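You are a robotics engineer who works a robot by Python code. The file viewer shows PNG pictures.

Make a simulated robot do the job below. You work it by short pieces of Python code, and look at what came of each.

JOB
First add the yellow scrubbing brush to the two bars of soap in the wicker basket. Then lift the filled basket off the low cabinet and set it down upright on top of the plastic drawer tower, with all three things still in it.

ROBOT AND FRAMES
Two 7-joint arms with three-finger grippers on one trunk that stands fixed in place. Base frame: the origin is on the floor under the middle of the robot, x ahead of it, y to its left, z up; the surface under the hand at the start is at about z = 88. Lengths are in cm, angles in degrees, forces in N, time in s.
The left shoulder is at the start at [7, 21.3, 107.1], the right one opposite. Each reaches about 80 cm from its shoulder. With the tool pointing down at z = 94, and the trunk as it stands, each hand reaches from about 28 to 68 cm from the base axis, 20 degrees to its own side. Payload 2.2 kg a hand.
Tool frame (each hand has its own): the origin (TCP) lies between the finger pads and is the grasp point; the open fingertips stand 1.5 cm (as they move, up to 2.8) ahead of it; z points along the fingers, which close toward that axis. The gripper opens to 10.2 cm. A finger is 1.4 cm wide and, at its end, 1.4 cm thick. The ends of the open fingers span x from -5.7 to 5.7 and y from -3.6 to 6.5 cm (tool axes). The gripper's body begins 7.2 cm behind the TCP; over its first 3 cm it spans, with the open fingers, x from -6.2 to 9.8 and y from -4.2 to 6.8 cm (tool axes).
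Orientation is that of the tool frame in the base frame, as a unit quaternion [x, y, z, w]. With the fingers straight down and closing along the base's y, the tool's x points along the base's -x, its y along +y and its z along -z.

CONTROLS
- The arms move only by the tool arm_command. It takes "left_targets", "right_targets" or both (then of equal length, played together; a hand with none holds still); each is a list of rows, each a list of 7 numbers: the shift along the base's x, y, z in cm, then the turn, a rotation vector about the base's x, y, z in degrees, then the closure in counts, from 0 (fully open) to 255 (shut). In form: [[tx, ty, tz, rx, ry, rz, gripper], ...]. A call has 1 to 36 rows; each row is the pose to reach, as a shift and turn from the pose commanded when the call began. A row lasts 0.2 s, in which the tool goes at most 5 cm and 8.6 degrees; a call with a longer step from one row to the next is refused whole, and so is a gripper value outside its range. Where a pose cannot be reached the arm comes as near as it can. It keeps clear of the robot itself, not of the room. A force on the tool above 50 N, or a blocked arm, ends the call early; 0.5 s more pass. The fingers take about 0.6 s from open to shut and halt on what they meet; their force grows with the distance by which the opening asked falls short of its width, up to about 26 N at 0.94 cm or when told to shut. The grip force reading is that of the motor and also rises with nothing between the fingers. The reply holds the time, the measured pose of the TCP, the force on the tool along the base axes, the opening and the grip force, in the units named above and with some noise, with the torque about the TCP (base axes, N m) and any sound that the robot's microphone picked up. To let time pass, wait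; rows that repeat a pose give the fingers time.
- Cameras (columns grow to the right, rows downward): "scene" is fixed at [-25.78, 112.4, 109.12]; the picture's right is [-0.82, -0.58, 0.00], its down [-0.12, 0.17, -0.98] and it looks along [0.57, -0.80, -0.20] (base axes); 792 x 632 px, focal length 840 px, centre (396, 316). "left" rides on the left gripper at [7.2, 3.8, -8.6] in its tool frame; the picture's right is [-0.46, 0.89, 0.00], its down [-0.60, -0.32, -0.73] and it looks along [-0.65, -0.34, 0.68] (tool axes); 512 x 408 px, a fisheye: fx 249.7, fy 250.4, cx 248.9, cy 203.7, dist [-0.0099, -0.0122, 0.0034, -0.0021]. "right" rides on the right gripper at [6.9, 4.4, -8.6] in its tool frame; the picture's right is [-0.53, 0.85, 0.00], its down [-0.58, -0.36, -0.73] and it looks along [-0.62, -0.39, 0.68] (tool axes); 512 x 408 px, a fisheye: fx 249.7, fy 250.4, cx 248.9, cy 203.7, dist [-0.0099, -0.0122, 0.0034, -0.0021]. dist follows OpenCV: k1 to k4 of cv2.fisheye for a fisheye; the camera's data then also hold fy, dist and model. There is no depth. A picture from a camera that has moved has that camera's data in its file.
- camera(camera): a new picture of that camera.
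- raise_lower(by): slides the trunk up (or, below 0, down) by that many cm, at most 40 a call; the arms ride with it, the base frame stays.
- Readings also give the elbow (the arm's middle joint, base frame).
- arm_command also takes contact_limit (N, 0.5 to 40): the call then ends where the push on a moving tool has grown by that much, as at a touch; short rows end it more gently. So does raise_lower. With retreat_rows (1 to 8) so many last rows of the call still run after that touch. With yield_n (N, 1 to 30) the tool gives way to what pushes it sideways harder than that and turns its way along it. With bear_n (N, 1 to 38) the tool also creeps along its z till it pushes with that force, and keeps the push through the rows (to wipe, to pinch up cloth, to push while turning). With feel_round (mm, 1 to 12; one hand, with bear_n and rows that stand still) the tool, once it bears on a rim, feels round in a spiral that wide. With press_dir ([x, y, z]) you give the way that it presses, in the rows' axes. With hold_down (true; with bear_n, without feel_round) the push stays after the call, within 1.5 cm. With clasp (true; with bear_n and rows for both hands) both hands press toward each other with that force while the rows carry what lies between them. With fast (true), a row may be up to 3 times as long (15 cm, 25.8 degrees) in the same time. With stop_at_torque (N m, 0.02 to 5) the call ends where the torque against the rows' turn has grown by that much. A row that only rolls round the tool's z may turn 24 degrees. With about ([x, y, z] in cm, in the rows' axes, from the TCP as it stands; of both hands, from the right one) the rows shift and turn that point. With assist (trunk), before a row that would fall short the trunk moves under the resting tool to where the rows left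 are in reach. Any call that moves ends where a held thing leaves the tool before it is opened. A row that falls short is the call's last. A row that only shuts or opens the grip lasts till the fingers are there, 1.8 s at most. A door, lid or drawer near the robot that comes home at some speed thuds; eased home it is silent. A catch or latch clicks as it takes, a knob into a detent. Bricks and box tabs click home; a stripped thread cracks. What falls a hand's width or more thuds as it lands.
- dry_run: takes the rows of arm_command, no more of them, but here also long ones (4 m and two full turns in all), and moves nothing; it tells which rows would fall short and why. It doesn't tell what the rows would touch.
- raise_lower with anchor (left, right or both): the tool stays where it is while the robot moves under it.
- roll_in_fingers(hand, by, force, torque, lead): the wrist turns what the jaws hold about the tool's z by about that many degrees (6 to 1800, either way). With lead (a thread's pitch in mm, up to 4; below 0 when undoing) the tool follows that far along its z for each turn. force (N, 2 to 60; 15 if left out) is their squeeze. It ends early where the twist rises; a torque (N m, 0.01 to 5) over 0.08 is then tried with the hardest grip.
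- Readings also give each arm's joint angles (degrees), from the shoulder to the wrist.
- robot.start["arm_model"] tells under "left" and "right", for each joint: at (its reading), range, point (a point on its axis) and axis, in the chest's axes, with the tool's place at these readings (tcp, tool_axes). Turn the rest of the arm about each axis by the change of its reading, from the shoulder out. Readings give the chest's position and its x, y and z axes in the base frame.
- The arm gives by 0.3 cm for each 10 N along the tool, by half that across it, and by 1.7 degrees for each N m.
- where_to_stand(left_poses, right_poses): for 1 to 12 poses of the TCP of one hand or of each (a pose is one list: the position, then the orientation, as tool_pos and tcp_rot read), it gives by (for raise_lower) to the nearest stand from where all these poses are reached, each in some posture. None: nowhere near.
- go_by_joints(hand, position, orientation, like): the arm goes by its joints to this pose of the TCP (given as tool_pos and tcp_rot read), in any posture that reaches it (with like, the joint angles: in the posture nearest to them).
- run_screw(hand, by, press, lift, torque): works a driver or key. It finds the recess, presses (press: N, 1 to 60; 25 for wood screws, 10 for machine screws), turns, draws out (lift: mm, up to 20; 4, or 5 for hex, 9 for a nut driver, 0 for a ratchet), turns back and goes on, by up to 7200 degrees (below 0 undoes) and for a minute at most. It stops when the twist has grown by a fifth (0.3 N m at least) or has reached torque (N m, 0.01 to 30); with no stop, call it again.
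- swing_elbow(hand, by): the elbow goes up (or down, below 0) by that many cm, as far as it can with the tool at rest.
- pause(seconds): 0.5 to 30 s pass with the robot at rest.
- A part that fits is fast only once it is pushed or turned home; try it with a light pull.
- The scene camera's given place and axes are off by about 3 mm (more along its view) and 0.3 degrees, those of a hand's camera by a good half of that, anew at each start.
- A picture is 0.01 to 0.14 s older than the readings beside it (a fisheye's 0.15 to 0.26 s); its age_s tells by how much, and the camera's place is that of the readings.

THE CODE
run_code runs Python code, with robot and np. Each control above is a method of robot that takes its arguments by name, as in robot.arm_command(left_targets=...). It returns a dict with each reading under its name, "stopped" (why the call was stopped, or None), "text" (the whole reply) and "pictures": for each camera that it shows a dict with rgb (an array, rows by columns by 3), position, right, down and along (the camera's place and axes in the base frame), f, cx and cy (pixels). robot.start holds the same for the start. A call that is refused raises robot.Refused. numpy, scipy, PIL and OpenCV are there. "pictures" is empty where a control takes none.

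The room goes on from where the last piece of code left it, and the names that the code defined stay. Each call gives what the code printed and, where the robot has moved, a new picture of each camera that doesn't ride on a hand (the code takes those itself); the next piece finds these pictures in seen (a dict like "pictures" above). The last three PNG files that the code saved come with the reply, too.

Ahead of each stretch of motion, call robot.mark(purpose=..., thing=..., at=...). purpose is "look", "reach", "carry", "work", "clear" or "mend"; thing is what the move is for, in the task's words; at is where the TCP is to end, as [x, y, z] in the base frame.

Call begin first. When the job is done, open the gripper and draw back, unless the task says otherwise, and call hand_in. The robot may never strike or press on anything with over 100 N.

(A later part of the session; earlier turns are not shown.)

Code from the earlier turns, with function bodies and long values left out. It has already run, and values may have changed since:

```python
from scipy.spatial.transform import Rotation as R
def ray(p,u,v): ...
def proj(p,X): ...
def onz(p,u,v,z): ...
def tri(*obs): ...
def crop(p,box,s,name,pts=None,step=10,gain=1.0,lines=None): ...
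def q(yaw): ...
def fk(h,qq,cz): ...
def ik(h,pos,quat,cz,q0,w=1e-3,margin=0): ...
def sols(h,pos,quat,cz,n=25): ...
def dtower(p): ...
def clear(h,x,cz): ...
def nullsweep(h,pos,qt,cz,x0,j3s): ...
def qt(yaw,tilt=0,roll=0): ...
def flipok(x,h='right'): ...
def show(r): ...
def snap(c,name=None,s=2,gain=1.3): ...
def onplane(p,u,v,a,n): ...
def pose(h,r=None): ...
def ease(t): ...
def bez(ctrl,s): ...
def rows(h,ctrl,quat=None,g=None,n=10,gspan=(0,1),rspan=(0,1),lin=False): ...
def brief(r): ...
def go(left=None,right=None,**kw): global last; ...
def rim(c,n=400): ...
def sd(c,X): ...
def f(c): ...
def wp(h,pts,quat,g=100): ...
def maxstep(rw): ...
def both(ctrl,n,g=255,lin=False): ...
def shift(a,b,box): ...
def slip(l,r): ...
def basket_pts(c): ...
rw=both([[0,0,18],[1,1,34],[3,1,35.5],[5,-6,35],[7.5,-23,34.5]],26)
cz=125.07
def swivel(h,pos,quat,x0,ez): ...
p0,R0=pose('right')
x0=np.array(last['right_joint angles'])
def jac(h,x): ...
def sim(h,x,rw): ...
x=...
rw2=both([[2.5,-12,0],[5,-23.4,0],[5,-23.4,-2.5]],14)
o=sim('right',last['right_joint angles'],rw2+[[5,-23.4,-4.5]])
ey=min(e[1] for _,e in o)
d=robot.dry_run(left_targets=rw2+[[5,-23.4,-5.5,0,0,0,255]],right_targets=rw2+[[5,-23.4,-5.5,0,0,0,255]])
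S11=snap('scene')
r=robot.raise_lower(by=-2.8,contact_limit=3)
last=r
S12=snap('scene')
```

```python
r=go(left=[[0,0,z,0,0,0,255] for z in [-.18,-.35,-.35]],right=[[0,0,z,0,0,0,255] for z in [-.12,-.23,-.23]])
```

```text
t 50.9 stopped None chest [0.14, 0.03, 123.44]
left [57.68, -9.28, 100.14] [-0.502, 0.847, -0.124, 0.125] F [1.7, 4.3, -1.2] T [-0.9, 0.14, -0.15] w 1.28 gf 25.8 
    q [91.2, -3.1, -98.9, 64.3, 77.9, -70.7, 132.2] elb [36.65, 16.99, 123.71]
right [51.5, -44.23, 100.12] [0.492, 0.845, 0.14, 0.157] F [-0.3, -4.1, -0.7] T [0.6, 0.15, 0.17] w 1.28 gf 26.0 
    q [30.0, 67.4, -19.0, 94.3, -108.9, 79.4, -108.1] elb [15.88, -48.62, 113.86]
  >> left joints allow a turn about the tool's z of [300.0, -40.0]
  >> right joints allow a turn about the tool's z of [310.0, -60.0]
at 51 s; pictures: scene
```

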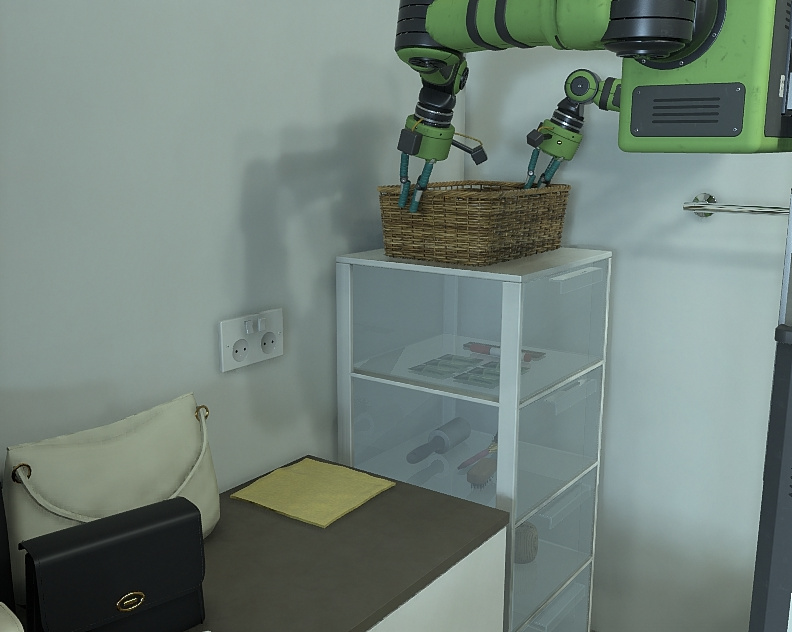

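```python
robot.mark(purpose='clear',thing='filled wicker basket',at=[51.5,-44.2,114])
op=[[0,0,0,0,0,0,g] for g in [200,160,90,0]]
r=go(left=op,right=op)
if r['stopped'] is None and min(r['left_gripper_width'],r['right_gripper_width'])>6:
    r=robot.raise_lower(by=14); last=r; brief(r)
L13=snap('left','a.png'); R8=snap('right','b.png'); S13=snap('scene'); crop(S13,(320,60,640,310),4,'c.png',step=50,gain=1.1)
```

```text
t 52.6 stopped None chest [0.01, -0.02, 123.41]
left [57.5, -9.32, 100.13] [-0.501, 0.847, -0.114, 0.134] F [0.5, -0.7, 0.2] T [0.01, 0.01, 0.0] w 9.96 gf 0.1 
    q [91.4, -4.4, -99.5, 63.2, 77.6, -71.7, 132.4] elb [36.75, 15.83, 123.79]
right [51.52, -44.08, 100.2] [0.492, 0.844, 0.134, 0.164] F [-0.2, 0.2, 0.5] T [-0.02, 0.0, -0.02] w 9.96 gf 0.0 
    q [29.9, 67.5, -19.4, 95.4, -110.4, 79.1, -106.9] elb [15.76, -48.71, 114.11]
  >> left_mean force [0.16, 0.47, -0.35]
  >> right_mean force [0.22, -0.43, -0.32]
  >> left joints allow a turn about the tool's z of [300.0, -40.0]
  >> right joints allow a turn about the tool's z of [310.0, -60.0]
t 55.0 stopped None chest [-0.04, -0.1, 137.49]
left [57.55, -9.39, 114.08] [-0.501, 0.847, -0.114, 0.134] F [-0.4, -0.5, -0.6] T [-0.02, -0.06, -0.03] w 9.96 gf 0.0 
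    q [91.0, -4.3, -99.2, 63.3, 77.2, -71.8, 132.4] elb [36.99, 16.37, 137.61]
right [51.46, -44.03, 114.11] [0.492, 0.844, 0.134, 0.164] F [0.4, -0.3, 0.2] T [0.0, 0.01, 0.01] w 9.96 gf 0.0 
    q [29.5, 67.4, -19.1, 95.5, -110.6, 79.1, -106.9] elb [15.5, -48.79, 127.86]
at 55 s; pictures: scene, a.png, b.png, c.png
```

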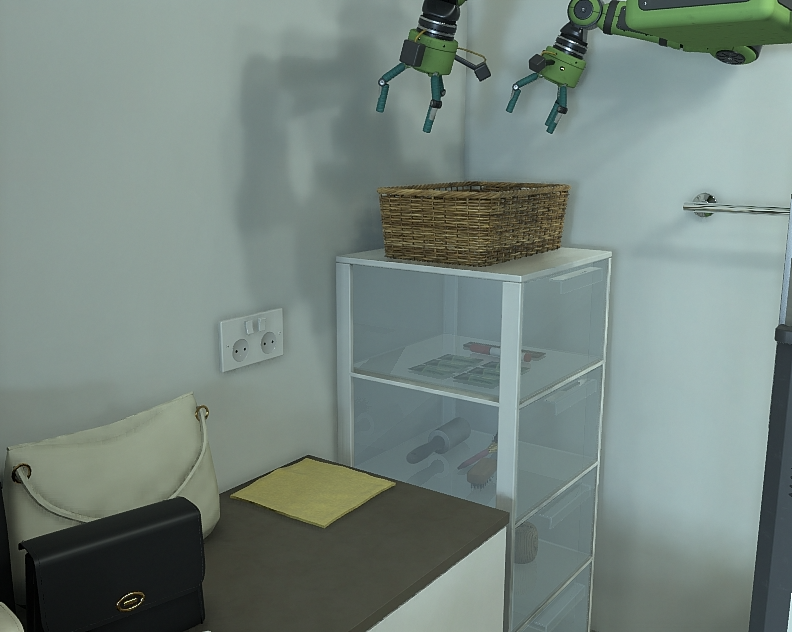

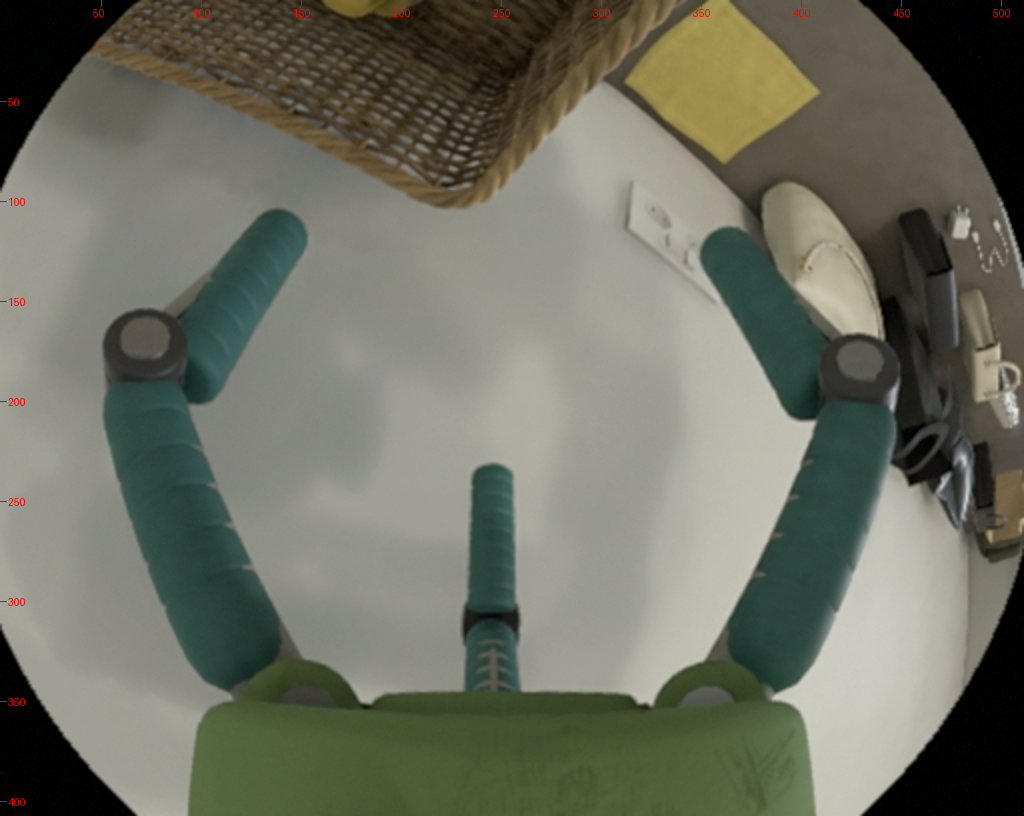

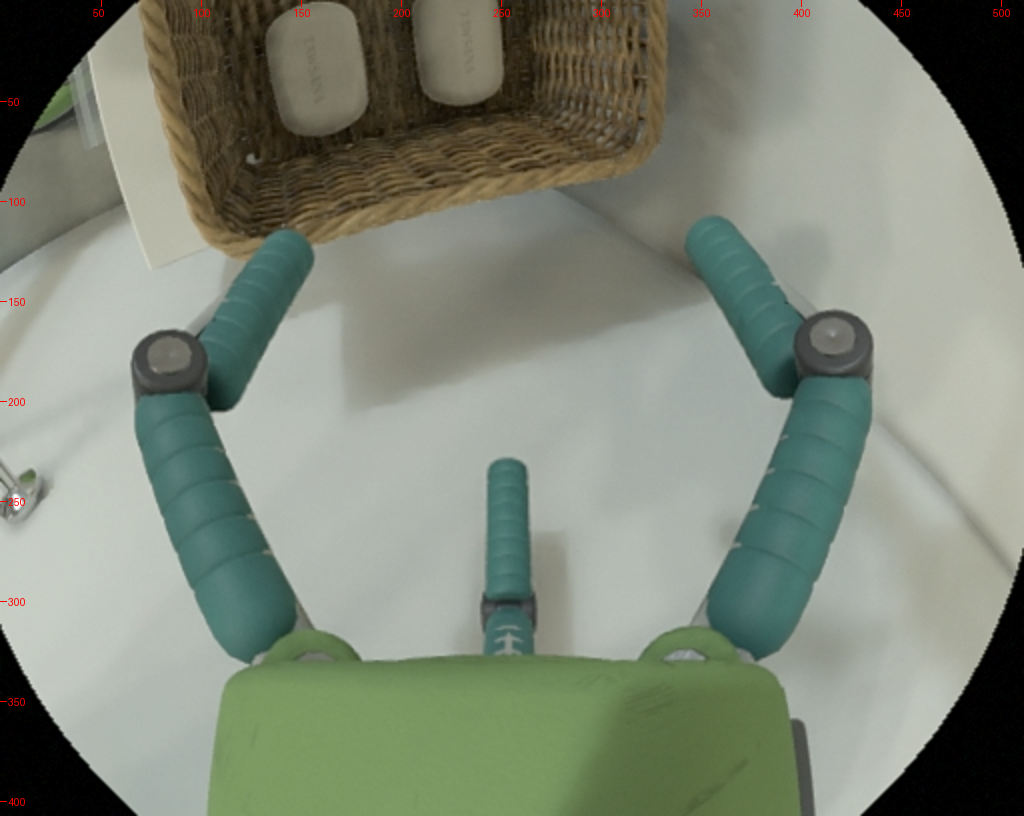

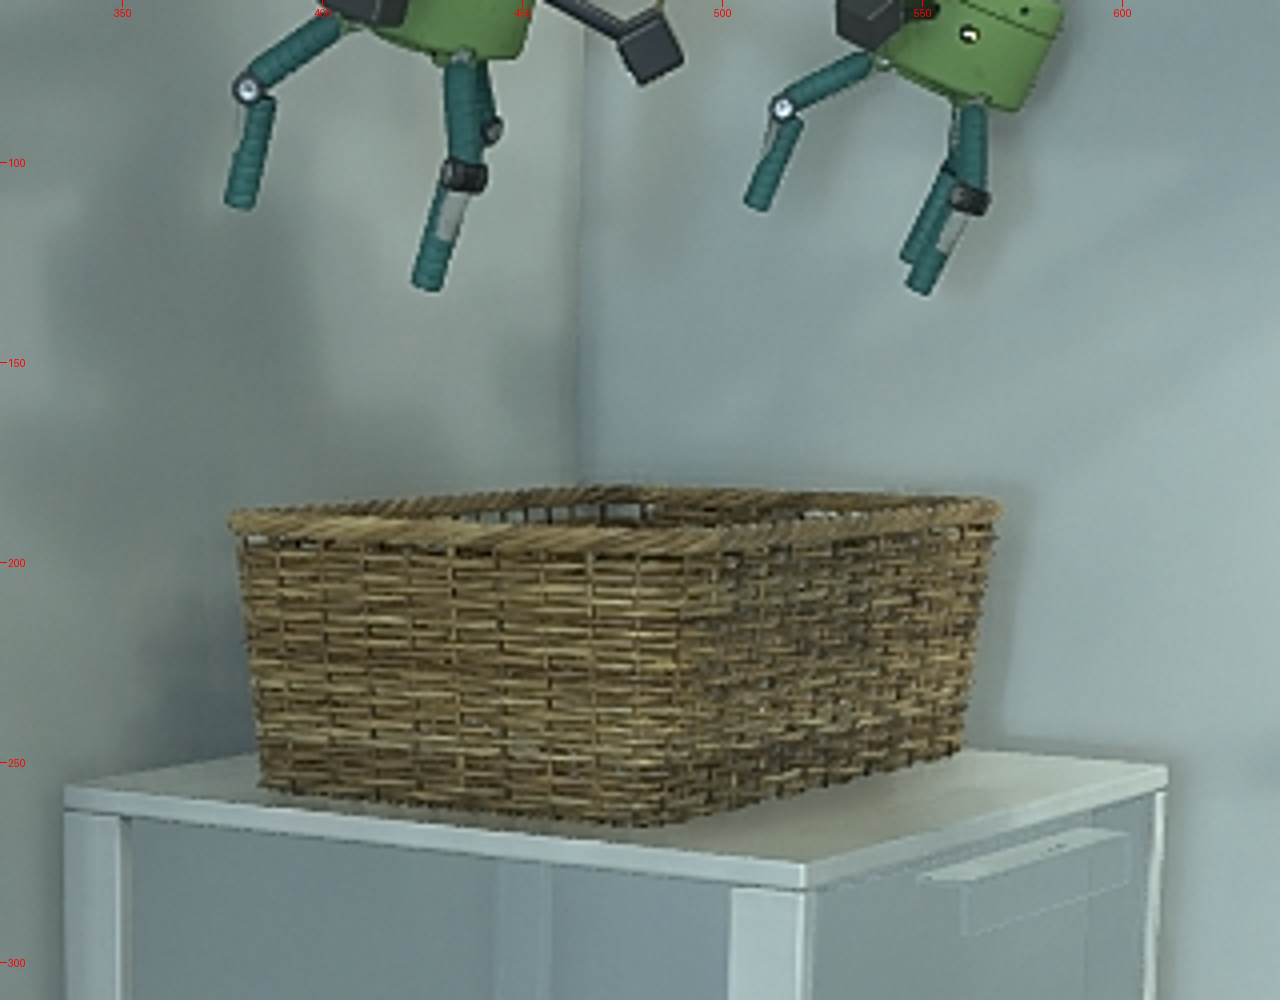

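Request:
hand_in()

```text
Handed in.
```

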